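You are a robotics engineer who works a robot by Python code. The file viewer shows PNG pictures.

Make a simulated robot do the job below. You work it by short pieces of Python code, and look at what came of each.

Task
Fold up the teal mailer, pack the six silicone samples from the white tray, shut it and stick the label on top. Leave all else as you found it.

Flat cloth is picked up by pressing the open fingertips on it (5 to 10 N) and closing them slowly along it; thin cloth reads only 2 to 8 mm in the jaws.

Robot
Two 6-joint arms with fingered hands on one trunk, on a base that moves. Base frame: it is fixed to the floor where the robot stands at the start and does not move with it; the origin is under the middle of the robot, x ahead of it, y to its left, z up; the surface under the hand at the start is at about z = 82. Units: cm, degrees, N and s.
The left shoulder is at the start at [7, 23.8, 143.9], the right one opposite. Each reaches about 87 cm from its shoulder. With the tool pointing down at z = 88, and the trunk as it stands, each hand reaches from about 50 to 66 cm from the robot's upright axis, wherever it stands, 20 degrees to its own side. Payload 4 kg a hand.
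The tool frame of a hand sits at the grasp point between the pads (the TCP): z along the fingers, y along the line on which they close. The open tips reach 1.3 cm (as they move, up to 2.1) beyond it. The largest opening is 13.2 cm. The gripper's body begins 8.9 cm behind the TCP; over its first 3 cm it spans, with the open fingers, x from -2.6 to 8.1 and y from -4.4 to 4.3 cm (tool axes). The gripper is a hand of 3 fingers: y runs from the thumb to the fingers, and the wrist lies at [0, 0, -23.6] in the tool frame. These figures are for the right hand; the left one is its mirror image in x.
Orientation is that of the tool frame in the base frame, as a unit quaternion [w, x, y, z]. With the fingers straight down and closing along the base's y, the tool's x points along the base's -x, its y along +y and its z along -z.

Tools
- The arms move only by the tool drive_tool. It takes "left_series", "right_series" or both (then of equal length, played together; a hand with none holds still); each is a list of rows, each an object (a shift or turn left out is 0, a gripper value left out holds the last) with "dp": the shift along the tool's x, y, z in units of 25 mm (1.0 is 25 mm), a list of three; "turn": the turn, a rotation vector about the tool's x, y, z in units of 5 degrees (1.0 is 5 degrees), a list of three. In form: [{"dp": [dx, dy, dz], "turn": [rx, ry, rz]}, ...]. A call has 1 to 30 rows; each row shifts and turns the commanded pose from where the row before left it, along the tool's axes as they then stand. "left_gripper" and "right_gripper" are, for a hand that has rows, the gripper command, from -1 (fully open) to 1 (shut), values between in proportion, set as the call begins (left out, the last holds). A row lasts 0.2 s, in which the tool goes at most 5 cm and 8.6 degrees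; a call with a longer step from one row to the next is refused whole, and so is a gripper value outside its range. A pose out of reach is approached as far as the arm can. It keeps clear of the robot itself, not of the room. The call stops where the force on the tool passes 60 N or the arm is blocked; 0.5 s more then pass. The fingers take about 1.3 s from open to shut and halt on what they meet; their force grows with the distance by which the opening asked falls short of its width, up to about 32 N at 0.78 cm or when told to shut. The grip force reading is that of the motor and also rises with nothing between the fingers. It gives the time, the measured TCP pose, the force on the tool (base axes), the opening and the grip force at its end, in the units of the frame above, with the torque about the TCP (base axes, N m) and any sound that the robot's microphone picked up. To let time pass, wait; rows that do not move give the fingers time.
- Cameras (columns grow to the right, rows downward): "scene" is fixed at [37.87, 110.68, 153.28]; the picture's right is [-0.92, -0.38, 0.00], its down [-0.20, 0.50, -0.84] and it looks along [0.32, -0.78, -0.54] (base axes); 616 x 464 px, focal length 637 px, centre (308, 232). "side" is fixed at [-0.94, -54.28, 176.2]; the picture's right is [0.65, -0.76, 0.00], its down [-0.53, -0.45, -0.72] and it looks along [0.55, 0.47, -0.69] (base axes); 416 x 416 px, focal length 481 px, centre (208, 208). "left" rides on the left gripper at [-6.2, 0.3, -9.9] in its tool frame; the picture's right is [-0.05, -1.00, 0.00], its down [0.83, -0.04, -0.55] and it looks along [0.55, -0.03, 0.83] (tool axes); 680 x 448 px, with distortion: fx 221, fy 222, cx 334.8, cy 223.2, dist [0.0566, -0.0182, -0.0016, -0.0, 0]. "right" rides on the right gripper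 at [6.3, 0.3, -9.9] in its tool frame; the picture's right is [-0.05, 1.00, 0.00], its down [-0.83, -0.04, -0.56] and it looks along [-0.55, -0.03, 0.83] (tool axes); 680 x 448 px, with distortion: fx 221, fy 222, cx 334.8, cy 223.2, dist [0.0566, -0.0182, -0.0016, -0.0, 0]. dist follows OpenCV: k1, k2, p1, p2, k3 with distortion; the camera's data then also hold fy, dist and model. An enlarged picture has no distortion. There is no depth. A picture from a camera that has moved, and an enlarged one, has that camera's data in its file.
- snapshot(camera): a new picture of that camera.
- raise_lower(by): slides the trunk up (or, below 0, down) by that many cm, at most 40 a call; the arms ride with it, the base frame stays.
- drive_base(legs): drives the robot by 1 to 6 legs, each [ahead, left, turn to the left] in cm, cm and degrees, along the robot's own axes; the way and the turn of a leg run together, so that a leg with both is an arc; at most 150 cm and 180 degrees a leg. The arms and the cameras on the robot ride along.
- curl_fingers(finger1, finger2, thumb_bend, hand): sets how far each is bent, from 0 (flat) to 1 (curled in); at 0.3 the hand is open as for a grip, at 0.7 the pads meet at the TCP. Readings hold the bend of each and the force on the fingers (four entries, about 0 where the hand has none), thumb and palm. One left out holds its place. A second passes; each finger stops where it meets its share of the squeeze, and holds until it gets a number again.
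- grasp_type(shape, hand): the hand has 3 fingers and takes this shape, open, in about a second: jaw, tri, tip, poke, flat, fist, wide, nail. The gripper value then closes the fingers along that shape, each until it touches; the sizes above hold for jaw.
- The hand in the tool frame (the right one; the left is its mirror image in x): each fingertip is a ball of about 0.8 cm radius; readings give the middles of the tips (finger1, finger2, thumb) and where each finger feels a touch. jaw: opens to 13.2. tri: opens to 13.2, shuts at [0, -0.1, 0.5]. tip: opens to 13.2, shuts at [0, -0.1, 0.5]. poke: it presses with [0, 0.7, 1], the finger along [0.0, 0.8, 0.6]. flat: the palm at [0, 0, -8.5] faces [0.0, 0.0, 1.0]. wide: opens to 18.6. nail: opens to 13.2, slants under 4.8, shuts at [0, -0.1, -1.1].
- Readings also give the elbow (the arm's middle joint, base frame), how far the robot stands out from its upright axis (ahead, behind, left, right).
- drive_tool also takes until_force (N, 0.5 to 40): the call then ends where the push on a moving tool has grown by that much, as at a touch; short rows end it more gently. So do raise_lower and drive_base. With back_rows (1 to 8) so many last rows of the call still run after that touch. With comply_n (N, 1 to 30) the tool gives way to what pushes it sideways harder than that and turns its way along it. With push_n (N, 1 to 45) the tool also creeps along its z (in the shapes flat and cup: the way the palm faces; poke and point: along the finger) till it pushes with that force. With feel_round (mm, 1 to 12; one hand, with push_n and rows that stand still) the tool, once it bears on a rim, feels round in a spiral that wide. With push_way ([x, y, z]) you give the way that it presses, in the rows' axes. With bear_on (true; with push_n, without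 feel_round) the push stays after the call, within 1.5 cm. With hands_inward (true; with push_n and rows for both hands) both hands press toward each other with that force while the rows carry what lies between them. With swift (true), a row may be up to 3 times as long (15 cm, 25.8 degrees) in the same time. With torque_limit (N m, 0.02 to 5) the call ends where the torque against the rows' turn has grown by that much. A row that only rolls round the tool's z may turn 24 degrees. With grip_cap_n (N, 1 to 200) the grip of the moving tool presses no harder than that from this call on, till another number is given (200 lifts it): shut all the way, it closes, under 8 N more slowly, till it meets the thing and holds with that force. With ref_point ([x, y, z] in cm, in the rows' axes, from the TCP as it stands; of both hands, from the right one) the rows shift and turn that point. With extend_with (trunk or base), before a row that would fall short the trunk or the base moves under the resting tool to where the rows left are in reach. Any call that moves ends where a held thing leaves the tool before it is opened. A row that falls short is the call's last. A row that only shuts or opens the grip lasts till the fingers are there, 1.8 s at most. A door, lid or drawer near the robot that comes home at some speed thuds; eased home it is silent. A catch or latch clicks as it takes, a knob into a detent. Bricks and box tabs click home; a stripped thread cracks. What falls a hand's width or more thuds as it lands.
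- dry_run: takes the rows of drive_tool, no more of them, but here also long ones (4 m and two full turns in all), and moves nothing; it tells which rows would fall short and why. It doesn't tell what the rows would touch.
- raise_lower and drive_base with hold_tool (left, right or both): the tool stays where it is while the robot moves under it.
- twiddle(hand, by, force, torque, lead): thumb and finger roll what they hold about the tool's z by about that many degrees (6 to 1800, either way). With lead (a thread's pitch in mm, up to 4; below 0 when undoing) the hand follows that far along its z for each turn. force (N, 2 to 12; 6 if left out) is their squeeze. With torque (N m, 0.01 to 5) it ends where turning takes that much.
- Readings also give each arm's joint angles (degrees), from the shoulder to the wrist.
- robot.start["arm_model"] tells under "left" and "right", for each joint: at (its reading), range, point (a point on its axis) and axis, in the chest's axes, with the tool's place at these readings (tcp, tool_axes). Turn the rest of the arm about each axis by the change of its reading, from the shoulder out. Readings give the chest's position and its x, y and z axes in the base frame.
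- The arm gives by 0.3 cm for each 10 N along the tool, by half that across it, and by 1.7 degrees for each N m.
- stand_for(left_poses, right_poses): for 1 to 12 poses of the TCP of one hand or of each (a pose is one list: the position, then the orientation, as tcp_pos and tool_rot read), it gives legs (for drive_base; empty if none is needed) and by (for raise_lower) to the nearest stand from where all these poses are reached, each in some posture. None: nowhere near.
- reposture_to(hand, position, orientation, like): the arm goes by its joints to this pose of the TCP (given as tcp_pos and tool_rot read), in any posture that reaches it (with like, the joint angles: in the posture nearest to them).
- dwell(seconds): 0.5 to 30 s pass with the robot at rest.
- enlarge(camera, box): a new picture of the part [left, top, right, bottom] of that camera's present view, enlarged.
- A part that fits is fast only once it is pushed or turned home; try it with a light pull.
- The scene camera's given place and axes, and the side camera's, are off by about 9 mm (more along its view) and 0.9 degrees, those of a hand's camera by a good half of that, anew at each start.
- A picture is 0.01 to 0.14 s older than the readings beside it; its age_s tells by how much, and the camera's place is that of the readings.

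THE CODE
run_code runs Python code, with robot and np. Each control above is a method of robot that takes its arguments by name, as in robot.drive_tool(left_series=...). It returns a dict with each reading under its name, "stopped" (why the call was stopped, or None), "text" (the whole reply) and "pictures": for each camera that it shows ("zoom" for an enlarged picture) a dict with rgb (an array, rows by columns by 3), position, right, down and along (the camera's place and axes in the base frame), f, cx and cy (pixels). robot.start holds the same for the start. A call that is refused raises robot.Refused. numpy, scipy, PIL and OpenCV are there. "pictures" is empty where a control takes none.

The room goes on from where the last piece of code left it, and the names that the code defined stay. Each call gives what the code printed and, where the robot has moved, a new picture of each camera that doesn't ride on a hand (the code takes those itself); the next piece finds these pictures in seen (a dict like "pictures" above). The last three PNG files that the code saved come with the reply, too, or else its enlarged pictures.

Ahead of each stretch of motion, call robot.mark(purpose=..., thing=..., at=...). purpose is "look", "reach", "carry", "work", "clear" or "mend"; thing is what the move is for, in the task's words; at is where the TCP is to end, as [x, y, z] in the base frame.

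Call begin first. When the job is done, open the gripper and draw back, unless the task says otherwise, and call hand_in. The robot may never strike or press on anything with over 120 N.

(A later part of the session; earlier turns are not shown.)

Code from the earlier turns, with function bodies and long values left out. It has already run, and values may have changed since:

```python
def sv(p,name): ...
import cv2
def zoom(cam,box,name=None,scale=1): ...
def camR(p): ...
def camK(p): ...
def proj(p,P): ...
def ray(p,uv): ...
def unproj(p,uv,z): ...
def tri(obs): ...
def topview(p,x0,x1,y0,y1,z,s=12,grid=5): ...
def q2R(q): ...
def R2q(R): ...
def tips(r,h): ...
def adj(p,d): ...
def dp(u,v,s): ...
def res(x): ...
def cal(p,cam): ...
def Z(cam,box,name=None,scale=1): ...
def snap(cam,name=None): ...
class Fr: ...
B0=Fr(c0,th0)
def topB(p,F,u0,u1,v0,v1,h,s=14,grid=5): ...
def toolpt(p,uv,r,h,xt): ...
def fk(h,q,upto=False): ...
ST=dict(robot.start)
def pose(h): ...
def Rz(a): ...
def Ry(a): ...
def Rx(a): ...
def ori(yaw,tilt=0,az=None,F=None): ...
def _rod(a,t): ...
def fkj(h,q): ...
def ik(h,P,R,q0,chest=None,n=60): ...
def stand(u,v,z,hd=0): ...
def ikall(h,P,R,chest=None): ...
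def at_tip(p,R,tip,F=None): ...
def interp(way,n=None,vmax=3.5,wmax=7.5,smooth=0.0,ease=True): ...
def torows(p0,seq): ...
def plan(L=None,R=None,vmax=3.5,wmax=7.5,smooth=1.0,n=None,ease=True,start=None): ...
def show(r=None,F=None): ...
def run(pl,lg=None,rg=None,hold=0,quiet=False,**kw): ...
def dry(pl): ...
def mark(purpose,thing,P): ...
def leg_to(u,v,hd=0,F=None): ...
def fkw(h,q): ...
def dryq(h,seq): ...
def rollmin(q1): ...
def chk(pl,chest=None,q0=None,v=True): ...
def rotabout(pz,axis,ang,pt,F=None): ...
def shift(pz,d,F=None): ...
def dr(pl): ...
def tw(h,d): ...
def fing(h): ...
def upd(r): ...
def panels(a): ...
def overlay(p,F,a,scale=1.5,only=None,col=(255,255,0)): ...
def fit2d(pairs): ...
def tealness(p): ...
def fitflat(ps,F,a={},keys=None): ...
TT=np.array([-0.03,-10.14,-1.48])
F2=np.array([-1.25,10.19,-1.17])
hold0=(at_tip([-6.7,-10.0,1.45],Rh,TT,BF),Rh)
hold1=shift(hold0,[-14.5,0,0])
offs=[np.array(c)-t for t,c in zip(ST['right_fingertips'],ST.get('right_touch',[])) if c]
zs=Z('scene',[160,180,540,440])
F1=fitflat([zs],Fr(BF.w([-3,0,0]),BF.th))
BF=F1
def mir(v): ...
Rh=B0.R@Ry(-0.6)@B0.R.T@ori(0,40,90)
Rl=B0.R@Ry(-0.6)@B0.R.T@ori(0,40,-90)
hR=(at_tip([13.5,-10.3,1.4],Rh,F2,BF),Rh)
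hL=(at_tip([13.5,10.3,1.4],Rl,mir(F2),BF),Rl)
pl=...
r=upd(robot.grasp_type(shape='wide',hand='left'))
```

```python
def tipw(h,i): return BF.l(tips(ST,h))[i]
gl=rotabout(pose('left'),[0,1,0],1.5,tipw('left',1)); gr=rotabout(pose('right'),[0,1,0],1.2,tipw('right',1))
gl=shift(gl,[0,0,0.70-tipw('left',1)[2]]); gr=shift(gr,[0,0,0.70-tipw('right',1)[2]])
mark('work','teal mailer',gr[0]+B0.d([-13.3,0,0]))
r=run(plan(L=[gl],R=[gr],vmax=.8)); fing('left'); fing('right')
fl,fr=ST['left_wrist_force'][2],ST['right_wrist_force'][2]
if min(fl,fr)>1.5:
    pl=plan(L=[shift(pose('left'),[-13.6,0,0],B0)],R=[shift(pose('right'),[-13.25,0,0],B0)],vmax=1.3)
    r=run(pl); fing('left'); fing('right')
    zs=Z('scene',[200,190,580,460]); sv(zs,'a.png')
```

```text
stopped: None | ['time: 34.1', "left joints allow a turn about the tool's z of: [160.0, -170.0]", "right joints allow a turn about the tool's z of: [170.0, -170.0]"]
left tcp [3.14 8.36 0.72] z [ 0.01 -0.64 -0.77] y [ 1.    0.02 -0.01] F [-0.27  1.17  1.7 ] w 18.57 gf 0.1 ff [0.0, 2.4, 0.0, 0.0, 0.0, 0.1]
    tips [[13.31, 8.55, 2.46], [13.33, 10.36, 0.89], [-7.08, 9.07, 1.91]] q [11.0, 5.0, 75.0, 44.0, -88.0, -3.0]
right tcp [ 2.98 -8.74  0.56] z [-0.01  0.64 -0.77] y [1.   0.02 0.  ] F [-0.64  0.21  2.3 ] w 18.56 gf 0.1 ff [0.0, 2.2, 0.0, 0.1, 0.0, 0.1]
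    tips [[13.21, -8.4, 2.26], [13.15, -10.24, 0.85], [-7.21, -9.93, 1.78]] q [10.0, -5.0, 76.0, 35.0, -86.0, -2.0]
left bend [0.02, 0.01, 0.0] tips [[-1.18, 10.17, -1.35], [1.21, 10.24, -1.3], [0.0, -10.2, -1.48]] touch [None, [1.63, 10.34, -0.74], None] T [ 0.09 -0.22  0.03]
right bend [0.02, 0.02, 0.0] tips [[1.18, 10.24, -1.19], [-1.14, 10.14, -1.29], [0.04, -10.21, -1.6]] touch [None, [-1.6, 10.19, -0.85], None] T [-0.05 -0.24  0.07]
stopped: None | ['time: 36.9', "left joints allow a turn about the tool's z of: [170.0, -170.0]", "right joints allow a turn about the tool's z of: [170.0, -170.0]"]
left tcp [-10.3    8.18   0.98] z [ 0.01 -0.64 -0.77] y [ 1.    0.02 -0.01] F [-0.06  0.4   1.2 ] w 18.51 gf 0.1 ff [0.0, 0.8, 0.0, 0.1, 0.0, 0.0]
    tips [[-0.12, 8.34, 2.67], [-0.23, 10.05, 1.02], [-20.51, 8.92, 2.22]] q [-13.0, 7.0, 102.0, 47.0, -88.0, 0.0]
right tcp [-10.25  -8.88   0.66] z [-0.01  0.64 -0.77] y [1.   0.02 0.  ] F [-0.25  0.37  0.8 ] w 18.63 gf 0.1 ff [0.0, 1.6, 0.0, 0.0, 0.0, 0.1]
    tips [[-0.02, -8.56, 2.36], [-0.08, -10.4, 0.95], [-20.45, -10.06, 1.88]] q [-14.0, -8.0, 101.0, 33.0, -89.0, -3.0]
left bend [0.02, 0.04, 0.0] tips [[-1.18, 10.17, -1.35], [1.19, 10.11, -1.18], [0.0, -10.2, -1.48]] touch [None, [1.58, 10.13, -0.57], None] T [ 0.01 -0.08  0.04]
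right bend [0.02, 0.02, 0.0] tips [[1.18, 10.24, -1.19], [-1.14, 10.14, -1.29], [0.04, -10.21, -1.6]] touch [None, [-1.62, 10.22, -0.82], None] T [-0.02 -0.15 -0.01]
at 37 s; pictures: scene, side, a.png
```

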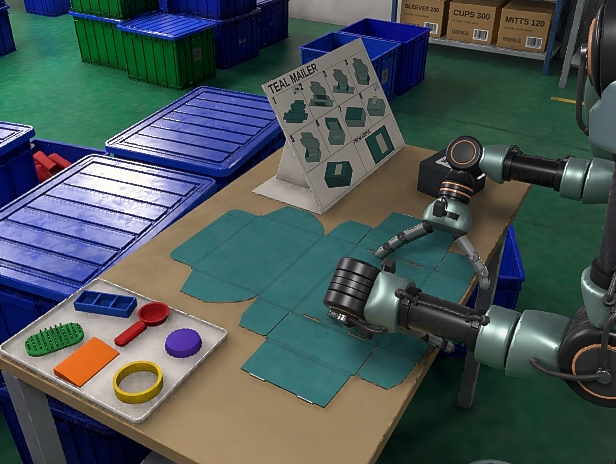

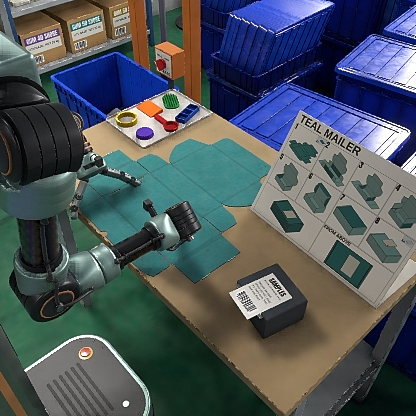

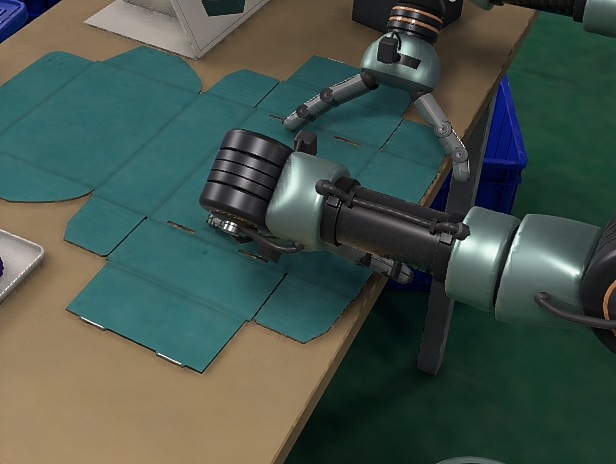

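```python
BF=fitflat([zs],Fr(B0.w([-3.2,0,0]),B0.th-1)); BF=fitflat([zs],BF)
gl=rotabout(pose('left'),[0,1,0],1.0,tipw('left',1)); gr=rotabout(pose('right'),[0,1,0],1.5,tipw('right',1))
pl=plan(L=[gl],R=[gr],n=4,ease=False); p2=plan(L=[shift(gl,[-4.2,0,0],B0)],R=[shift(gr,[-4,0,0],B0)],vmax=1.0,start={'left':gl,'right':gr})
for h in pl: pl[h]+=p2[h]
chk(pl); dr(pl)
mark('work','teal mailer',gr[0]+B0.d([-4,0,0]))
r=run(pl,push_n=5,bear_on=True); fing('left'); fing('right')
zs=Z('scene',[170,190,550,460]); sv(zs,'a.png'); F1=fitflat([zs],Fr(BF.w([-3,0,0]),BF.th)); F1=fitflat([zs],F1)
```

```text
fitflat n 232 centre in B0 [-3.   -0.08] dth -1.73 mad 0.03
fitflat n 232 centre in B0 [-3.   -0.08] dth -1.73 mad 0.03
left rows 10 bad [] rollmargin 16.5 maxstep 2 end [-20.   8. 107.  47. -87.   1.] min [-20.   7. 101.  47. -89.   1.] max [-13.   8. 107.  47. -87.   1.]
right rows 10 bad [] rollmargin 0.5 maxstep 1 end [-20.  -8. 106.  32. -90.  -3.] min [-20.  -8. 100.  32. -90.  -3.] max [-13.  -7. 106.  33. -89.  -2.]
dry {}
stopped: None | ['time: 39.4', "left joints allow a turn about the tool's z of: [170.0, -170.0]", "right joints allow a turn about the tool's z of: [170.0, -160.0]"]
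left tcp [-12.88   7.64   0.76] z [ 0.01 -0.64 -0.77] y [ 1.    0.03 -0.01] F [1.44 1.14 4.4 ] w 18.6 gf 0.0 ff [0.0, 4.5, 0.0, 0.0, 0.0, 0.1]
    tips [[-2.69, 7.93, 2.43], [-2.61, 9.74, 0.89], [-23.09, 8.24, 2.02]] q [-21.0, 7.0, 107.0, 46.0, -86.0, -0.0]
right tcp [-12.59  -8.9    0.83] z [-0.03  0.64 -0.77] y [ 1.    0.03 -0.01] F [ 0.67 -0.4   3.7 ] w 18.63 gf 0.1 ff [0.0, 3.9, 0.1, 0.1, 0.0, 0.0]
    tips [[-2.34, -8.43, 2.38], [-2.4, -10.28, 0.97], [-22.75, -10.21, 2.2]] q [-20.0, -9.0, 106.0, 31.0, -89.0, -4.0]
left bend [0.02, 0.01, 0.0] tips [[-1.18, 10.17, -1.35], [1.19, 10.33, -1.32], [0.0, -10.2, -1.48]] touch [None, [1.44, 10.27, -0.84], None] T [ 0.06 -0.46  0.04]
right bend [0.02, 0.02, 0.0] tips [[1.18, 10.24, -1.19], [-1.14, 10.14, -1.29], [0.04, -10.21, -1.6]] touch [None, [-1.47, 10.36, -0.73], None] T [-0.06 -0.41 -0.02]
fitflat n 254 centre in B0 [-4.94 -0.05] dth -1.92 mad 0.04
fitflat n 254 centre in B0 [-4.94 -0.05] dth -1.92 mad 0.04
at 39 s; pictures: scene, side, a.png
```

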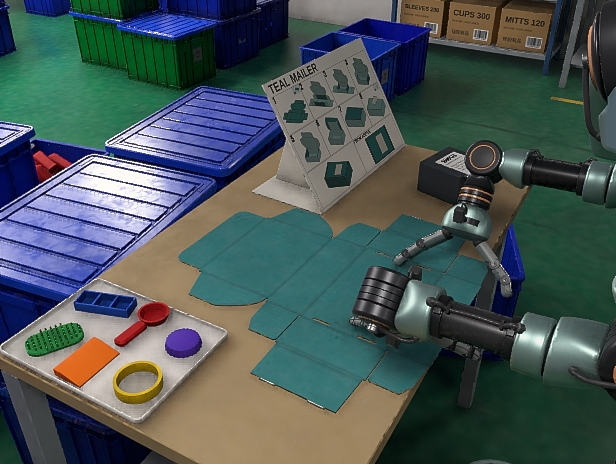

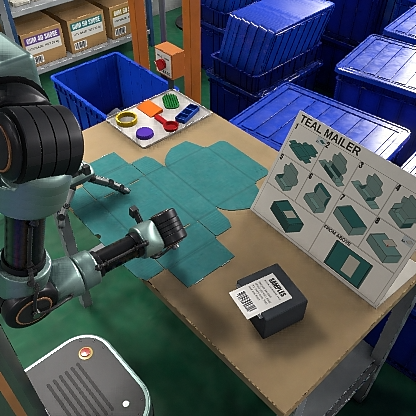

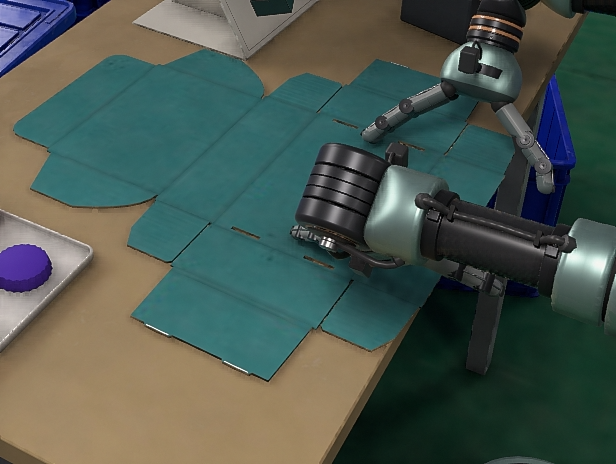

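```python
BF=F1
Rh=B0.R@Ry(1.5)@B0.R.T@ori(0,22,90); Rl=B0.R@Ry(1.5)@B0.R.T@ori(0,22,-90); print((Rh@TT)[2],(Rh@F2)[2])
eR=(at_tip([4.2,-25,1.0],Rh,F2,B0),Rh); eL=(at_tip([5.6,25,1.0],Rl,mir(F2),B0),Rl)
pl=plan(L=[shift(pose('left'),[0.3,0.5,1.8],B0),shift(eL,[-1,-1,1.5],B0),eL],R=[shift(pose('right'),[0.3,-.5,1.8],B0),shift(eR,[-1,1,1.5],B0),eR],vmax=2.8,smooth=1)
chk(pl); dr(pl)
mark('mend','teal mailer',eR[0])
r=run(pl); print(B0.l(tips(ST,'left')),B0.l(tips(ST,'right')))
```

```text
1.6259617841778682 0.3495924896029376
left rows 9 bad [] rollmargin 17.2 maxstep 5 end [  0.  21.  90.  43. -92.   1.] min [-20.   9.  90.  43. -93.   1.] max [  0.  21. 108.  48. -87.   5.]
right rows 9 bad [] rollmargin 0.2 maxstep 4 end [ -2.   8.  96.  30. -95.   3.] min [-20.  -9.  96.  30. -97.  -3.] max [ -2.   8. 109.  32. -91.   4.]
dry {}
stopped: None | ['time: 41.8', "left joints allow a turn about the tool's z of: [170.0, -170.0]", "right joints allow a turn about the tool's z of: [170.0, -170.0]"]
left tcp [-0.5  23.41  0.33] z [-0.03 -0.38 -0.92] y [ 1.    0.03 -0.04] F [-0.31  0.05  0.8 ] w 18.6 gf 0.0 ff [0.0, 0.9, 0.1, 0.1, 0.0, 0.0]
    tips [[9.74, 23.14, 1.58], [9.8, 25.33, 0.65], [-10.65, 23.67, 2.15]] q [0.0, 21.0, 90.0, 43.0, -92.0, 1.0]
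right tcp [ -0.57 -23.36   0.17] z [-0.04  0.38 -0.93] y [ 1.    0.03 -0.03] F [-2.02  0.59  2.5 ] w 18.63 gf 0.0 ff [0.0, 3.0, 0.0, 0.0, 0.0, 0.0]
    tips [[9.68, -22.38, 1.39], [9.89, -24.69, 0.68], [-10.7, -24.27, 1.99]] q [-3.0, 8.0, 97.0, 31.0, -95.0, 3.0]
[[  5.58  22.75   1.58]
 [  5.7   24.93   0.65]
 [-14.78  23.96   2.15]] [[  3.99 -22.74   1.39]
 [  4.12 -25.07   0.68]
 [-16.45 -23.95   1.99]]
at 42 s; pictures: scene, side
```

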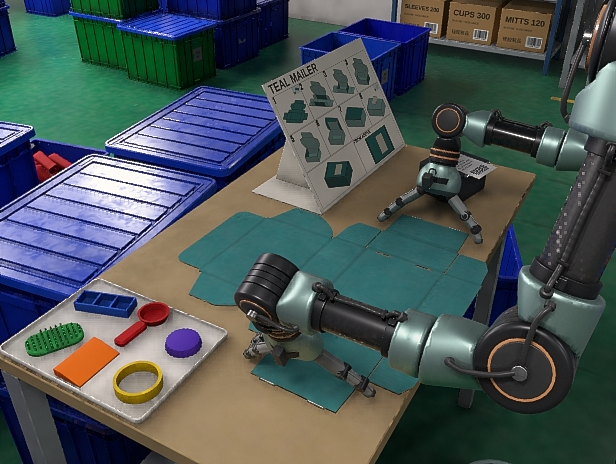

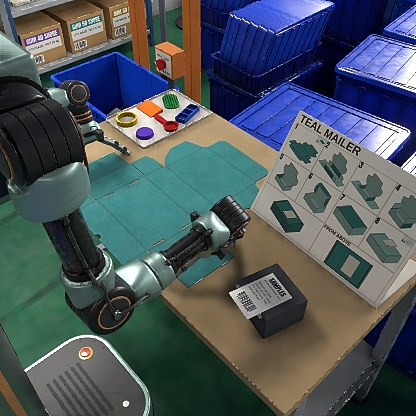

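```python
dl=-6.45-B0.l(tips(ST,'left'))[1][0]; drr=-6.45-B0.l(tips(ST,'right'))[1][0]
pl=plan(L=[shift(pose('left'),[dl,0,0],B0)],R=[shift(pose('right'),[drr,0,0],B0)],vmax=1.0); chk(pl); dr(pl)
mark('carry','teal mailer',pl['right'][-1][0])
r=run(pl,push_n=2.5); print(B0.l(tips(ST,'left')),B0.l(tips(ST,'right')))
zs=Z('scene',[200,190,580,460]); F1=fitflat([zs],Fr(B0.w([-14.5,0,0]),B0.th)); F1=fitflat([zs],F1); sv(overlay(zs,F1,{}),'a.png')
```

```text
left rows 14 bad [] rollmargin 30.8 maxstep 2 end [-23.  31. 108.  51. -82.   7.] min [-23.  21.  90.  44. -92.   1.] max [ -0.  31. 108.  51. -82.   7.]
right rows 14 bad [] rollmargin 17.3 maxstep 2 end [-22.  11. 113.  32. -91.   5.] min [-22.   8.  97.  30. -95.   3.] max [ -3.  11. 113.  32. -91.   5.]
dry {}
stopped: None | ['time: 45.1', "left joints allow a turn about the tool's z of: [180.0, -160.0]", "right joints allow a turn about the tool's z of: [160.0, -170.0]"]
left tcp [-12.64  22.98   0.33] z [-0.03 -0.38 -0.93] y [ 1.    0.03 -0.04] F [0.36 0.26 1.4 ] w 18.59 gf 0.1 ff [0.0, 1.6, 0.1, 0.0, 0.1, 0.1]
    tips [[-2.39, 22.72, 1.62], [-2.49, 24.9, 0.73], [-22.79, 23.23, 2.11]] q [-24.0, 31.0, 110.0, 51.0, -82.0, 8.0]
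right tcp [-11.15 -23.64   0.26] z [-0.05  0.38 -0.92] y [ 1.    0.03 -0.04] F [ 0.82 -0.68  0.2 ] w 18.63 gf 0.0 ff [0.0, 0.8, 0.0, 0.0, 0.0, 0.0]
    tips [[-0.88, -22.68, 1.4], [-0.69, -25.0, 0.68], [-21.27, -24.52, 2.16]] q [-22.0, 12.0, 113.0, 33.0, -91.0, 5.0]
[[ -6.57  22.73   1.62]
 [ -6.59  24.92   0.73]
 [-26.93  23.93   2.11]] [[ -6.58 -22.69   1.4 ]
 [ -6.47 -25.01   0.68]
 [-27.02 -23.84   2.16]]
fitflat n 200 centre in B0 [-14.68  -0.31] dth 0.11 mad 0.04
fitflat n 200 centre in B0 [-14.68  -0.31] dth 0.11 mad 0.04
at 45 s; pictures: scene, side, a.png
```

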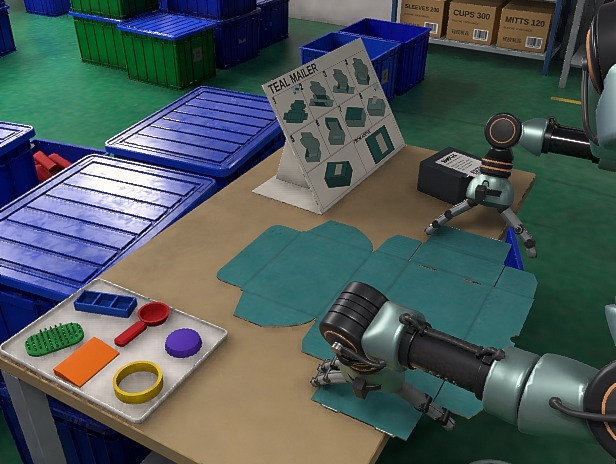

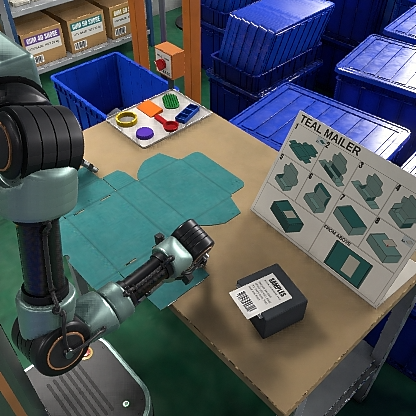

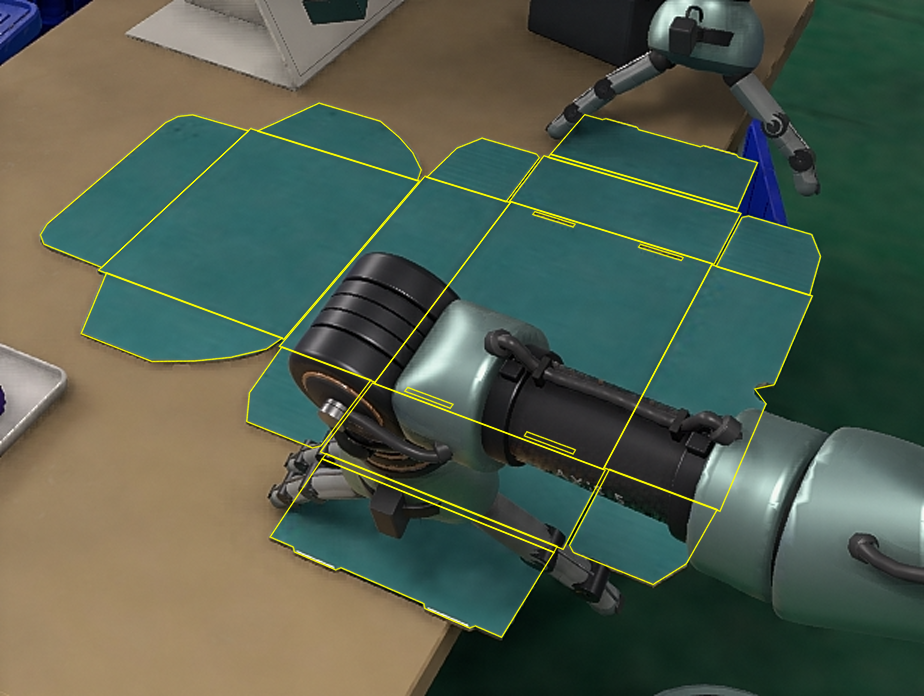

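```python
BF=F1; UE=-19.1-B0.l(BF.c)[0]; print('edge at',UE)
def chain(y,z,s,L1,L2):
    j1=np.array([3.0,-8.95]); tip=np.array([y,z]); j3=tip-2.15*np.array([-np.sin(np.radians(s)),np.cos(np.radians(s))])
    d=j3-j1; D=min(np.linalg.norm(d),L1+L2-1e-3); a=(L1*L1-L2*L2+D*D)/(2*D); hh=np.sqrt(max(L1*L1-a*a,0)); e=d/np.linalg.norm(d)
    return j1,j1+a*e+hh*np.array([e[1],-e[0]]),j3,tip
def tipz(y,th): return np.interp(y,[0,3,5,7.45,8.7,10.2],[.45,.85,.95,.48,-.12,-1.48 if th else -1.2])
def hand_spheres(h,w=None,yt=None,yf=None):
    yt=(w/2+.87) if yt is None else yt; yf=(w/2+.8) if yf is None else yf
    S=[];N=[]
    for nm,x,sg,y,th in(('f1',1.2,1,yf,0),('f2',-1.2,1,yf,0),('th',0,-1,yt,1)):
        s=np.interp(y,[.9,1.67,7.47,10.1],[34,28,-9,-17]) if th else np.interp(y,[1.1,7.4,10.2],[47,-15,-40])
        c=chain(y,tipz(y,th),s,5.13 if th else 5.06,3.38); rr=[1.2,1.15,1.0,.85] if th else [1.1,1.05,.95,.8]
        for k in range(3):
            for t in np.linspace(0,1,(5,4,3)[k],endpoint=False):
                p=c[k]*(1-t)+c[k+1]*t; S.append([x,sg*p[0],p[1],rr[k]*(1-t)+rr[k+1]*t]); N.append(nm+str(k+1))
        S.append([x,sg*c[3][0],c[3][1],rr[3]]); N.append(nm+'tip')
    for x in(-1.6,0,1.6):
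        for y in(-3,-1,1,3): S.append([x,y,-10.3,1.6]); N.append('palm')
    for y in(-1.3,1.3): S.append([0,y,-12.5,3.2]); N.append('palm')
    for z in(-15,-18): S.append([0,0,z,3.7]); N.append('collar')
    S.append([0,0,-23.6,5.6]); N.append('wrist')
    S+=[[6.8,.3,-10.3,1.8],[4.5,.3,-11.5,1.0],[-4.2,0,-11.3,1.3],[-4.2,0,-13.3,1.3]]; N+=['cam','cam','sbox','sbox']
    S=np.array(S,float)
    if h=='left': S[:,0]*=-1
    return S,N
def polydist(P,X):
    n=np.cross(P[1]-P[0],P[2]-P[0])
    if np.linalg.norm(n)<1e-3: n=np.cross(P[1]-P[0],P[3]-P[0])
    n/=np.linalg.norm(n); e1=(P[1]-P[0])/np.linalg.norm(P[1]-P[0]); e2=np.cross(n,e1)
    p2=np.c_[(P-P[0])@e1,(P-P[0])@e2].astype(np.float32); x2=np.c_[(X-P[0])@e1,(X-P[0])@e2]; dn=(X-P[0])@n
    d2=np.array([max(0,-cv2.pointPolygonTest(p2,(float(a),float(b)),True)) for a,b in x2]); return np.hypot(dn,d2)
def obst(X0):
    """distance of points (B0 frame) to fixed things"""
    def box(lo,hi): return np.linalg.norm(np.maximum(np.maximum(np.array(lo)-X0,X0-np.array(hi)),0),axis=1)
    return {'table':box([-19.2,-62,-2.8],[42,45,-.03]),'tray':box([11.3,22.3,0],[42,45,1.4]),'items':box([13,24,0],[41,44,2.8]),'disp':box([-11,-51,0],[6,-36,7.7]),
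            'card':polydist(np.array([[16.5,-19.5,0],[31.5,-20,26.6],[30,-61,26.6],[15,-60.5,0.]]),X0)}
def clear(h,pz,w=None,a={},thr=.6,F=None,tip=None,other=None,pr=True,**kw):
    F=F or BF; S,N=hand_spheres(h,w,**kw); W=pz[0]+S[:,:3]@pz[1].T; X=F.l(W); out={}
    if tip is not None:
        Q=Ry(-tip); c=np.array([UE,0,0]); X=(X-c)@Q+c
    D={n:polydist(P,X)-.1 for n,P in panels(a).items() if not n.startswith('s')}; D.update(obst(B0.l(W)))
    if other is not None:
        S2,N2=hand_spheres('left' if h=='right' else 'right',other[1]); W2=other[0][0]+S2[:,:3]@other[0][1].T
        D['other']=(np.linalg.norm(W[:,None]-W2[None],axis=2)-S2[:,3]).min(1)
    for n,d in D.items():
        d=d-S[:,3]; i=d.argmin()
        if d[i]<thr: out[n]=(N[i],float(round(d[i],1)))
    if pr: print('   ',out)
    return out
def ori2(az,tilt,roll,F=None):
    """fingers toward azimuth az, tilted from vertical; roll about tool z (0: thumb lowest, fingers on top)"""
    return ori(az,tilt,az,F or BF)@Rz(roll)
THO=np.array([0,-7.47,.45])
for roll in(-70,70): print(roll,BF.R.T@ori2(-45,68,roll)[:,1])
Rl=ori2(-45,68,-68)
ins=(at_tip([18.3,10.3,1.4],Rl,THO,BF),Rl); pre=shift(ins,[0,9.5,.3])
print('pre'); clear('left',pre,13.2); clear('left',pre,13.2,tip=18)
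for sag in(0,10,20,25): print('ins sag',sag); clear('left',ins,13.2,{'b':-sag},tip=18)
def bpose(ang,az,tilt,roll,r=10.2,v=10.3):
    R=ori2(az,tilt,roll); t=np.radians(ang); p=[8.15+r*np.cos(t)+1.0*np.sin(t),v,.12+r*np.sin(t)-1.0*np.cos(t)]
    return at_tip(p,R,THO,BF),R
Rh=ori(0,46,90,BF); F2S=np.array([-1.19,.85,.55])
seeP=(at_tip([-7.0,-8.3,1.9],Rh,F2S,BF),Rh); holdP=(at_tip([-1.0,-7,1.2],Rh,F2S,BF),Rh)
seq=[]
for ang,az,tilt,roll in[(14,-45,68,-68),(25,-45,70,-72),(40,-52,72,-80),(60,-65,74,-88),(90,-75,74,-90),(120,-75,74,-90)]:
    pz=bpose(ang,az,tilt,roll); seq.append(pz); print(ang); clear('left',pz,13.2,{'b':ang},other=(holdP,.3)); clear('right',holdP,.3,{'b':ang})
pl=plan(L=[shift(pose('left'),[2,0,3]),shift(pre,[0,0,2]),pre,ins]+seq,R=[shift(pose('right'),[1,0,3]),seeP,holdP],smooth=0,vmax=4.5,wmax=8.4); chk(pl); dr(pl)
```

```text
edge at -4.4225847844064425
-70 [0.76 0.57 0.32]
70 [-0.57 -0.76  0.32]
pre
    {}
    {}
ins sag 0
    {'beL': ('palm', 0.1), 'table': ('thtip', 0.6)}
ins sag 10
    {'beL': ('th1', 0.0), 'dfL': ('f13', 0.3), 'table': ('thtip', 0.6)}
ins sag 20
    {'lid': ('th2', 0.4), 'beL': ('th2', -0.1), 'dfL': ('th2', -0.9), 'table': ('thtip', 0.6)}
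ins sag 25
    {'lid': ('th3', -0.4), 'beL': ('th2', 0.1), 'dfL': ('th2', -1.1), 'table': ('thtip', 0.6)}
14
    {'b': ('th2', 0.6), 'lid': ('th3', -0.7), 'dfL': ('th3', -1.1)}
    {'base': ('f2tip', 0.1), 'table': ('f2tip', 0.4)}
25
    {'lid': ('th3', -0.8), 'dfL': ('th3', -1.0)}
    {'base': ('f2tip', 0.1), 'table': ('f2tip', 0.4)}
40
    {'lid': ('th3', -0.7), 'dfL': ('th3', -1.0)}
    {'base': ('f2tip', 0.1), 'table': ('f2tip', 0.4)}
60
    {'lid': ('th3', -0.4), 'dfL': ('th2', -1.1)}
    {'base': ('f2tip', 0.1), 'table': ('f2tip', 0.4)}
90
    {'lid': ('th3', -0.1), 'dfL': ('th3', -0.2)}
    {'base': ('f2tip', 0.1), 'table': ('f2tip', 0.4)}
120
    {'lid': ('th3', 0.1), 'dfL': ('th3', 0.1)}
    {'base': ('f2tip', 0.1), 'lid': ('cam', -0.8), 'dfR': ('collar', -2.0), 'table': ('f2tip', 0.4)}
left rows 17 bad [] rollmargin 24.2 maxstep 9 end [ -8.  23.  85. 100. -74.  -9.] min [-21.  15.  69.  52. -85. -28.] max [  4.  36. 110. 101. -46.  10.]
right rows 17 bad [] rollmargin -1.0 maxstep 3 end [-22.  -9. 107.  37. -89.  -6.] min [-32.  -9. 107.  33. -96.  -8.] max [-20.  12. 118.  39. -88.   8.]
dry {}
at 45 s; pictures: scene, side
```

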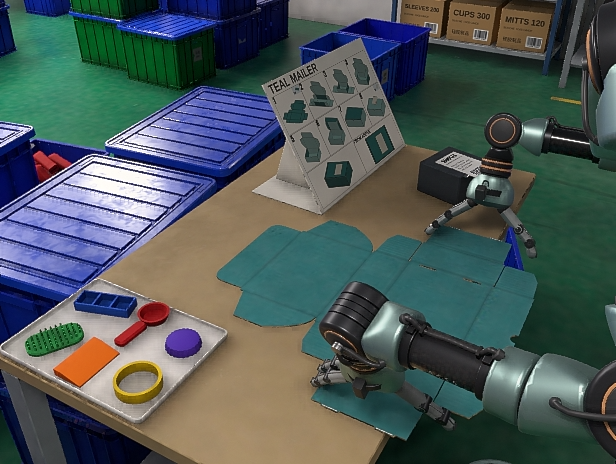

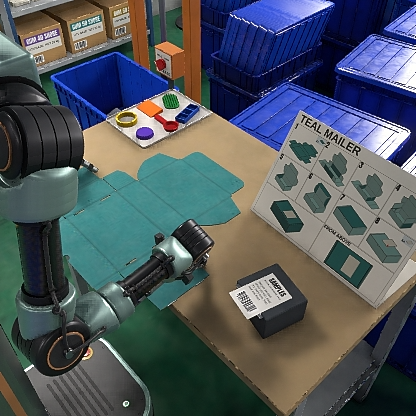

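```python
Rl=ori2(-45,75,-75)
ins=(at_tip([18.3,10.3,1.5],Rl,THO,BF),Rl); pre=shift(ins,[0,8.6,.3])
clear('left',pre,13.2,thr=1.5); clear('left',pre,13.2,tip=18,thr=1.5); clear('left',ins,13.2,{'b':-10},tip=18,thr=1.2)
pl=plan(L=[shift(pose('left'),[2,0,3.5]),shift(pre,[-2,0,3]),pre],R=[shift(pose('right'),[.5,0,2.5]),shift(seeP,[0,-1,1.5]),seeP],smooth=1.5,vmax=3,n=14); chk(pl); dr(pl)
for i,pz in enumerate(pl['left']): 
    o=clear('left',pz,13.2,pr=False)
    if o: print(i,o)
mark('reach','teal mailer back wall',pre[0])
r=run(pl,lg=-0.42,rg=1.0); fing('left'); fing('right')
```

```text
{'table': ('thtip', 1.0), 'items': ('f2tip', 0.8)}
    {'table': ('thtip', 1.0), 'items': ('f2tip', 0.8)}
    {'beL': ('palm', -0.4), 'dfL': ('f13', 0.9), 'iL': ('wrist', 1.0), 'table': ('thtip', 0.7)}
left rows 14 bad [] rollmargin 32.8 maxstep 9 end [  4.  23.  58. 115. -55. -36.] min [-22.  23.  58.  52. -84. -36.] max [  4.  39. 111. 115. -51.  11.]
right rows 14 bad [] rollmargin -1.0 maxstep 2 end [-32.  -7. 115.  40. -87.  -8.] min [-32.  -7. 114.  33. -94.  -8.] max [-21.  11. 119.  40. -87.   7.]
dry {}
0 {'iL': ('f2tip', -0.9), 'table': ('f2tip', -0.6)}
stopped: None | ['time: 48.4', "left joints allow a turn about the tool's z of: [130.0, -200.0]", "right joints allow a turn about the tool's z of: [180.0, -160.0]"]
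left tcp [23.47 24.14  3.53] z [ 0.68 -0.69 -0.26] y [0.73 0.63 0.25] F [ 0.17 -0.58  0.3 ] w 13.22 gf 0.0 ff [0.0, 0.1, 0.0, 0.0, 0.0, 0.0]
    tips [[29.31, 27.95, 6.32], [29.27, 28.93, 4.11], [18.24, 19.14, 1.6]] q [3.0, 24.0, 59.0, 115.0, -55.0, -35.0]
right tcp [-7.84 -7.9   3.09] z [-0.01  0.72 -0.7 ] y [ 1.    0.01 -0.01] F [-0.6  -0.07  0.6 ] w 14.52 gf 0.1 ff [0.2, 0.0, 0.1, 0.0, 0.0, 0.0]
    tips [[-2.0, -6.63, 3.54], [2.38, -9.61, 3.11], [-15.82, -7.88, 3.07]] q [-33.0, -7.0, 116.0, 40.0, -88.0, -8.0]
left bend [0.3, 0.3, 0.29] tips [[-1.23, 7.38, 0.63], [1.19, 7.43, 0.51], [0.0, -7.48, 0.38]] touch None T [ 0.01  0.02 -0.02]
right bend [0.39, 0.02, 0.21] tips [[1.2, 5.84, 0.54], [-1.19, 10.21, -1.33], [0.01, -7.98, 0.1]] touch None T [ 0.01  0.   -0.01]
at 48 s; pictures: scene, side
```

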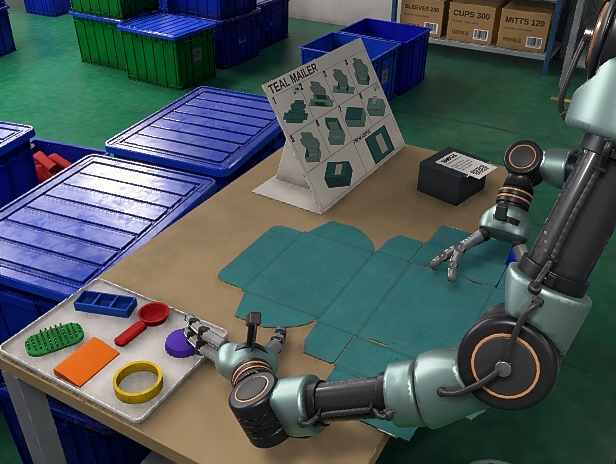

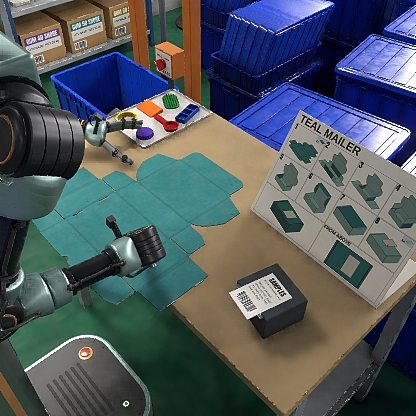

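```python
zs=Z('scene',[200,190,580,460]); BF=fitflat([zs],BF); UE=-19.1-B0.l(BF.c)[0]
mark('reach','teal mailer',seeP[0])
r=upd(robot.drive_tool(right_series=[{'dp':[0,0,0]}],right_gripper=0.97)); show(r); fing('right')
```

```text
fitflat n 182 centre in B0 [-15.02  -0.33] dth 0.21 mad 0.04
stopped: None | ['time: 56.0', "right joints allow a turn about the tool's z of: [180.0, -160.0]"]
left tcp [23.84 24.14  3.53] z [ 0.68 -0.69 -0.26] y [0.74 0.63 0.24] F [-0.1  -0.01 -0.1 ] w 13.22 gf 0.1 ff [0.1, 0.1, 0.0, 0.0, 0.1, 0.0]
    tips [[29.7, 27.92, 6.31], [29.66, 28.9, 4.1], [18.59, 19.16, 1.61]] q [3.0, 24.0, 59.0, 115.0, -55.0, -35.0]
right tcp [-7.48 -7.86  3.13] z [-0.01  0.72 -0.7 ] y [ 1.    0.01 -0.01] F [ 0.46  0.36 -0.2 ] w 1.49 gf 0.1 ff [0.0, 0.1, 0.0, 0.0, 0.0, 0.0]
    tips [[-7.07, -6.68, 3.64], [-3.17, -8.29, 1.9], [-8.31, -7.48, 2.77]] q [-33.0, -7.0, 116.0, 40.0, -88.0, -7.0]
right bend [0.71, 0.49, 0.7] tips [[1.19, 0.41, 0.48], [-1.18, 4.31, 0.52], [0.01, -0.83, 0.53]] touch None T [-0.03 -0.01  0.  ]
at 56 s; pictures: scene, side, 126_zoom.png
```

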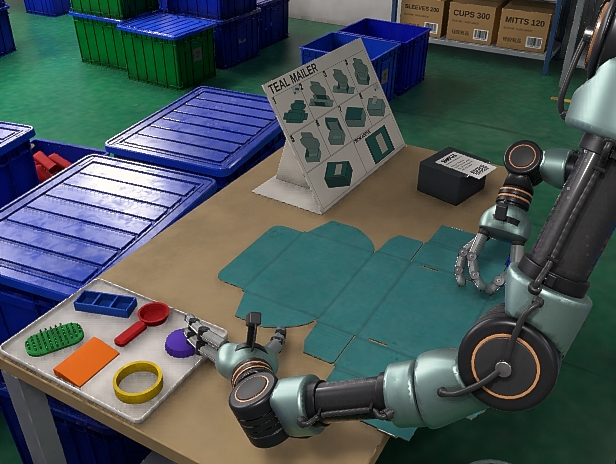

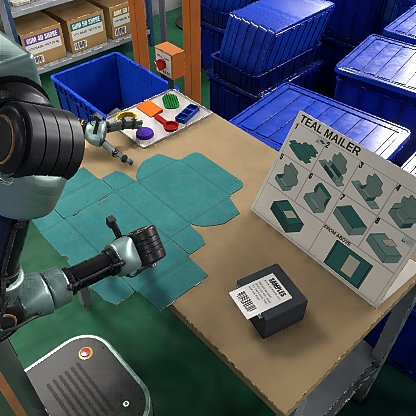

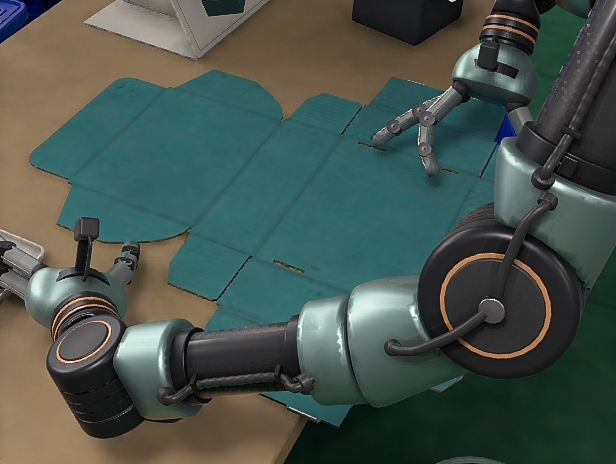

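```python
pR=snap('right','r.png'); pL=snap('left','l.png')
print(proj(pR,tips(ST,'right')))
```

```text
[[352.21 192.75]
 [420.67 226.11]
 [330.01 212.9 ]]
at 57 s; pictures: r.png, l.png
```

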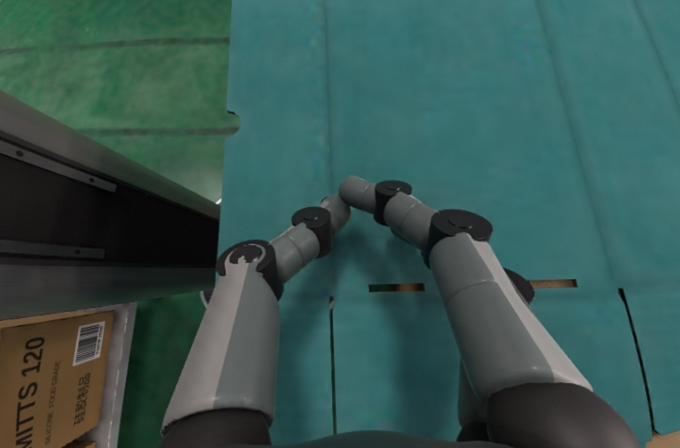

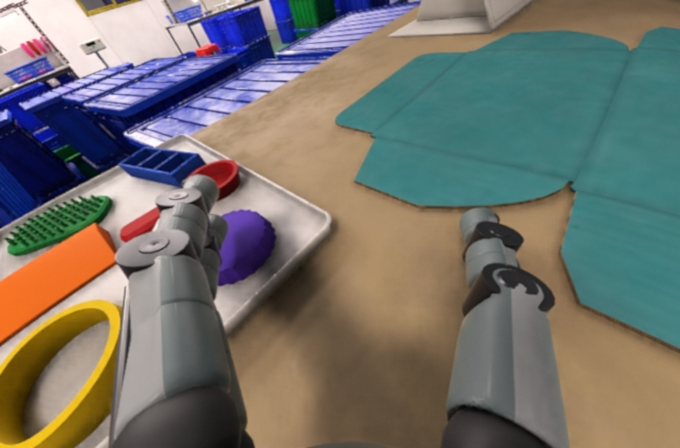

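```python
F2S=np.array(ST['right_fingertips'][1])
for tilt,v in[(46,-8.3),(46,-10),(50,-9.5)]:
    Rh=ori(0,tilt,90,BF); seeP=(at_tip([-6.7,v,1.5],Rh,F2S,BF),Rh)
    pl=plan(R=[seeP,shift(seeP,[0,0,-1.6])],smooth=0,vmax=1); chk(pl); dr(pl)
    print(BF.l(seeP[0]+np.array(ST['right_fingertips'])@Rh.T))
print(UE)
```

```text
right rows 7 bad [] rollmargin -1.6 maxstep 2 end [-38.  -7. 114.  41. -83. -12.] min [-38.  -8. 114.  39. -88. -12.] max [-33.  -7. 117.  41. -83.  -8.]
dry {}
[[-10.6   -6.68   3.23]
 [ -6.7   -8.3    1.5 ]
 [-11.84  -7.47   2.35]]
right rows 7 bad [] rollmargin -0.6 maxstep 2 end [-38.  -3. 114.  44. -82. -11.] min [-38.  -7. 114.  40. -88. -11.] max [-33.  -3. 117.  44. -82.  -8.]
dry {}
[[-10.6   -8.38   3.23]
 [ -6.7  -10.     1.5 ]
 [-11.84  -9.17   2.35]]
right rows 7 bad [] rollmargin -0.3 maxstep 3 end [-37.  -1. 111.  50. -81. -12.] min [-38.  -7. 111.  40. -87. -12.] max [-33.  -1. 115.  50. -81.  -8.]
dry {}
[[-10.6   -8.01   3.34]
 [ -6.7   -9.5    1.5 ]
 [-11.84  -8.73   2.41]]
-4.079190343254734
at 57 s; pictures: scene, side
```

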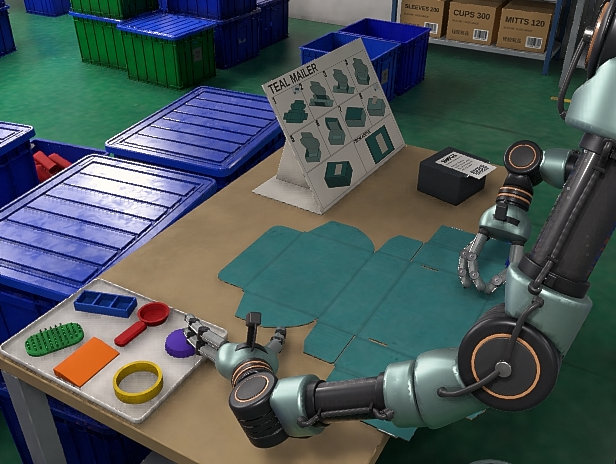

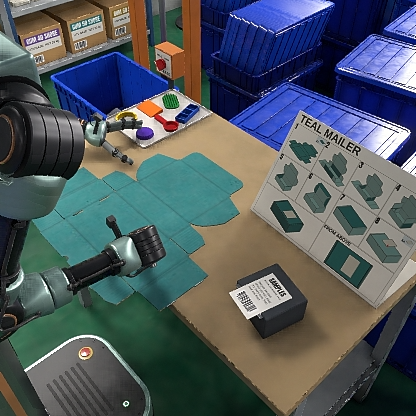

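```python
Rh=ori(0,46,90,BF); seeP=(at_tip([-7.0,-9,1.55],Rh,F2S,BF),Rh)
pl=plan(R=[seeP],vmax=1.5); pl['right']+=plan(R=[shift(seeP,[0,0,-1.1])],vmax=.2,start={'right':seeP})['right']
mark('work','teal mailer',pl['right'][-1][0])
r=run(pl); fing('right')
zs=Z('scene',[200,190,580,460],'a.png',1.5); pL=snap('left','l.png')
```

```text
stopped: None | ['time: 59.4', "right joints allow a turn about the tool's z of: [180.0, -160.0]"]
left tcp [23.83 24.13  3.53] z [ 0.68 -0.69 -0.26] y [0.74 0.63 0.25] F [-0.19 -0.12 -0.2 ] w 13.22 gf 0.1 ff [0.0, 0.0, 0.0, 0.0, 0.1, 0.1]
    tips [[29.68, 27.92, 6.32], [29.65, 28.9, 4.11], [18.59, 19.15, 1.6]] q [3.0, 24.0, 59.0, 115.0, -55.0, -35.0]
right tcp [-11.37  -8.39   1.58] z [ 0.    0.72 -0.69] y [ 1. -0.  0.] F [ 1.22 -0.05  2.4 ] w 0.0 gf 31.5 ff [0.0, 0.1, 0.1, 0.1, 0.1, 0.0]
    tips [[-11.11, -7.22, 2.21], [-11.1, -8.98, 0.5], [-11.37, -8.22, 1.47]] q [-39.0, -5.0, 116.0, 42.0, -82.0, -11.0]
right bend [0.73, 0.72, 0.7] tips [[1.27, 0.26, 0.41], [-1.19, 0.27, 0.33], [0.04, 0.0, 0.2]] touch None T [-0.03 -0.    0.03]
at 60 s; pictures: scene, side, a.png, l.png
```

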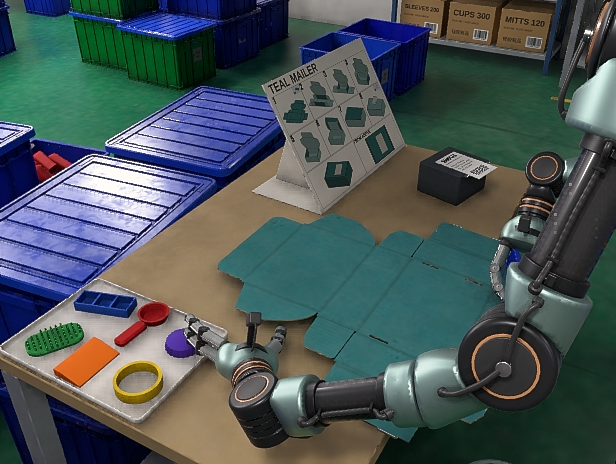

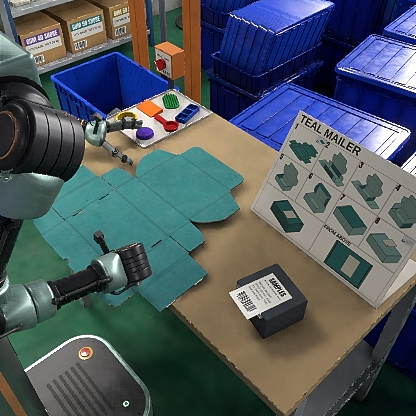

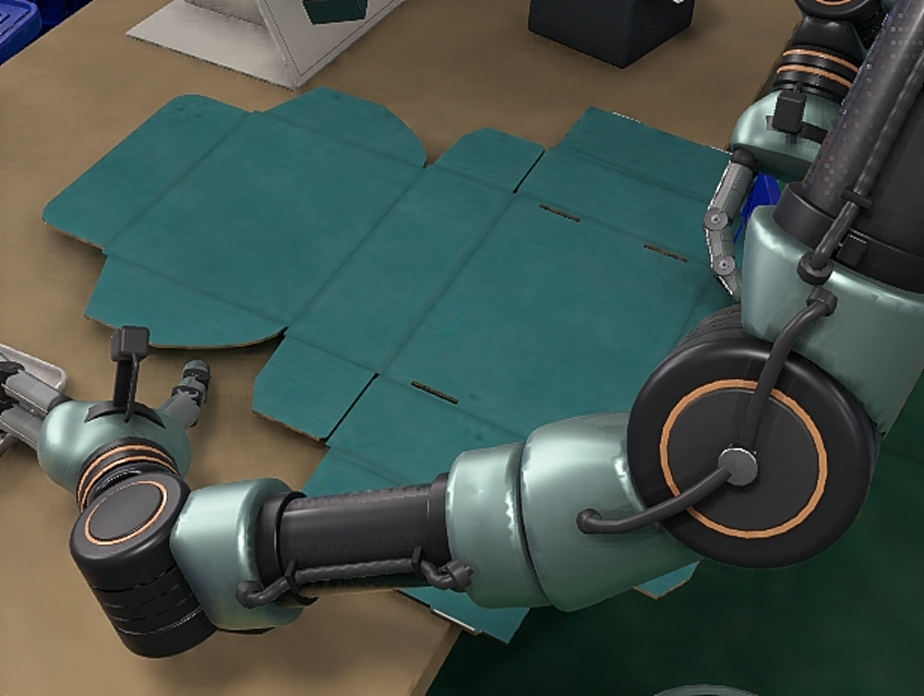

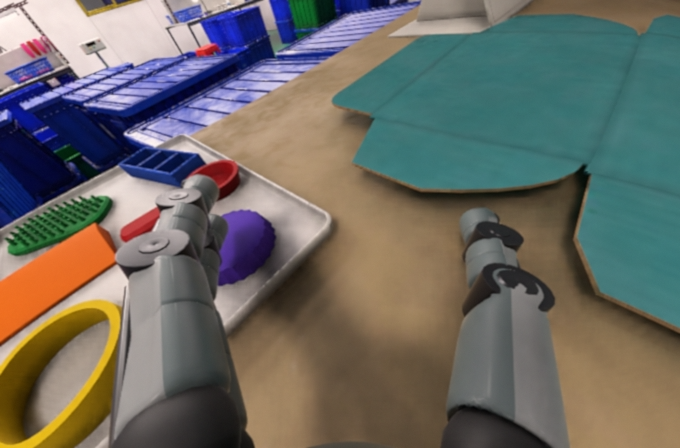

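```python
zl=Z('left',[320,0,680,330],'b.png',1.5)
pR=snap('right','r.png')
def tipF(P,tip): 
    c=np.array([UE,0,0]); return (P-c)@Ry(-tip).T+c
print(BF.l(tri([(zs,dp(148,344,1.5)),(pL,np.array([420,190.]))])[0]))
print(BF.l(tri([(zs,dp(85,317,1.5)),(pL,np.array([353,162.]))])[0]))
print(BF.l(tri([(zs,dp(286,328,1.5)),(pL,np.array([586,165.]))])[0]))
print(BF.l(tri([(zs,dp(253,409,1.5)),(pL,np.array([597,291.]))])[0]))
print(BF.l(tri([(zs,dp(43,215,1.5)),(pL,np.array([333,100.]))])[0]))
```

```text
[21.74 20.11  3.78]
[27.92 18.58  2.6 ]
[15.78 11.71  1.57]
[13.86 19.74  1.21]
[37.84  9.97  2.38]
at 63 s; pictures: b.png, r.png
```

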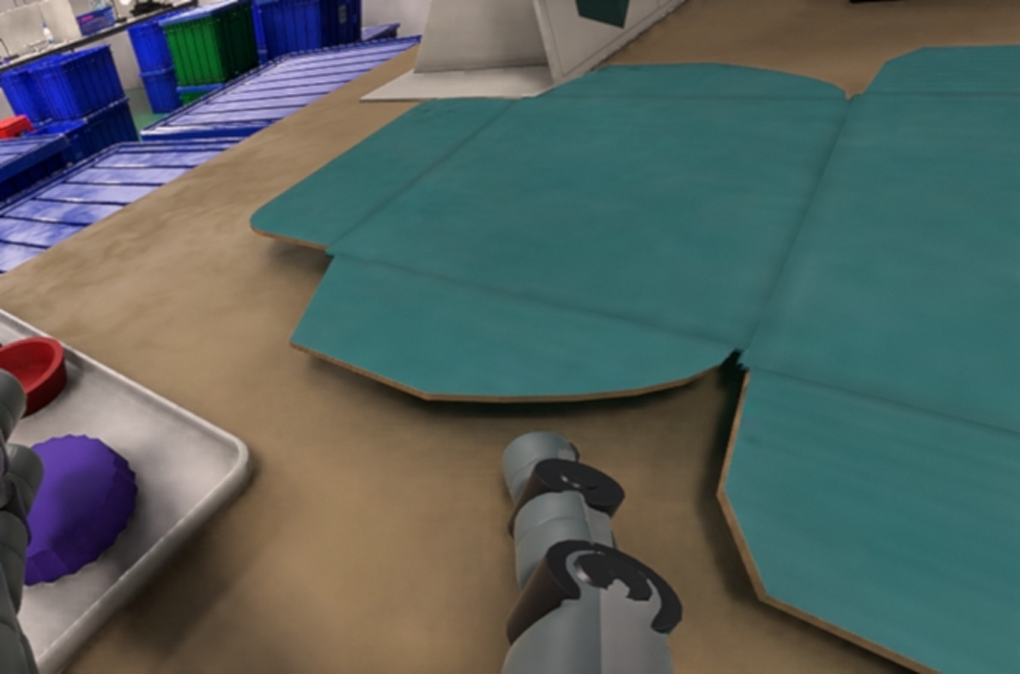

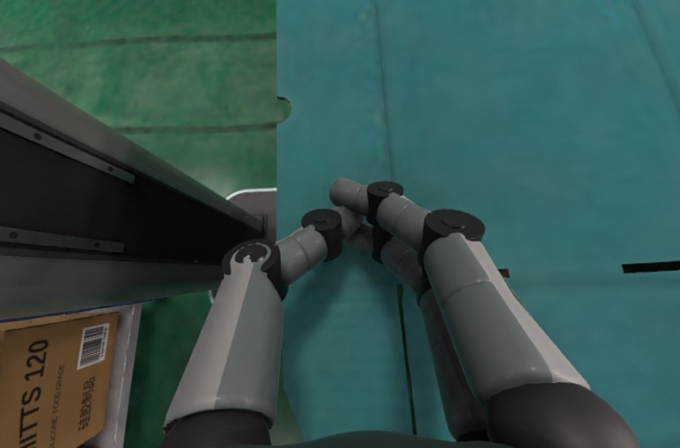

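```python
for tip in(12,15):
  for az,u,v in[(-45,18.3,10.3),(-45,20,10.3),(-50,19,10.3),(-52,19,10.6),(-55,18.5,10.3)]:
    Rl=ori2(az,75,-75); ins=(at_tip([u,v,1.55],Rl,THO,BF),Rl); print(tip,az,u,v,end=''); clear('left',ins,13.2,tip=tip,thr=1.0)
```

```text
12 -45 18.3 10.3    {'beL': ('th1', -0.5), 'dfL': ('th2', 0.5), 'table': ('thtip', 0.7)}
12 -45 20 10.3    {'dfL': ('th1', 0.1), 'table': ('thtip', 0.7)}
12 -50 19 10.3    {'beL': ('th1', 0.8), 'dfL': ('th2', 0.3), 'table': ('thtip', 0.7)}
12 -52 19 10.6    {'dfL': ('th2', 0.4), 'table': ('thtip', 0.7)}
12 -55 18.5 10.3    {'beL': ('th1', 0.8), 'dfL': ('f12', 0.2), 'table': ('thtip', 0.7)}
15 -45 18.3 10.3    {'beL': ('palm', -0.4), 'table': ('thtip', 0.7)}
15 -45 20 10.3    {'beL': ('palm', 0.9), 'table': ('thtip', 0.7)}
15 -50 19 10.3    {'table': ('thtip', 0.7)}
15 -52 19 10.6    {'table': ('thtip', 0.7)}
15 -55 18.5 10.3    {'table': ('thtip', 0.7)}
at 63 s; pictures: none, as the robot has not moved
```

```python
Rl=ori2(-52,75,-75); ins=(at_tip([19,10.2,1.55],Rl,THO,BF),Rl)
mark('work','teal mailer',pose('right')[0]+[0,0,-1.4])
r=run(plan(R=[shift(pose('right'),[0.1,0,-1.4])],vmax=.3),quiet=True); show(r)
zs=Z('scene',[200,170,580,440]); pL=snap('left')
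def ovl(p,F,a,tip=0,scale=1.5,only=None):
    class G:
        def w(s,P): return F.w(tipF(P,tip))
    return overlay(p,G(),a,scale,only)
sv(ovl(zs,BF,{},14.5),'a.png'); sv(ovl(pL,BF,{},14.5),'l.png')
```

```text
stopped: None | ['time: 64.0', "right joints allow a turn about the tool's z of: [180.0, -160.0]"]
left tcp [23.81 24.13  3.55] z [ 0.68 -0.69 -0.26] y [0.74 0.63 0.25] F [-0.02  0.2   0.1 ] w 13.22 gf 0.0 ff [0.1, 0.1, 0.1, 0.0, 0.1, 0.0]
    tips [[29.66, 27.92, 6.34], [29.63, 28.9, 4.13], [18.57, 19.15, 1.62]] q [3.0, 24.0, 59.0, 115.0, -55.0, -35.0]
right tcp [-11.21  -8.44   0.33] z [ 0.    0.72 -0.7 ] y [ 1. -0.  0.] F [-0.68 -0.18  2.1 ] w 0.0 gf 32.5 ff [0.1, 0.0, 0.1, 0.1, 0.0, 0.1]
    tips [[-11.2, -7.4, 0.98], [-11.06, -9.05, -0.79], [-11.08, -8.39, 0.27]] q [-38.0, -5.0, 113.0, 43.0, -81.0, -12.0]
at 64 s; pictures: scene, side, a.png, l.png
```

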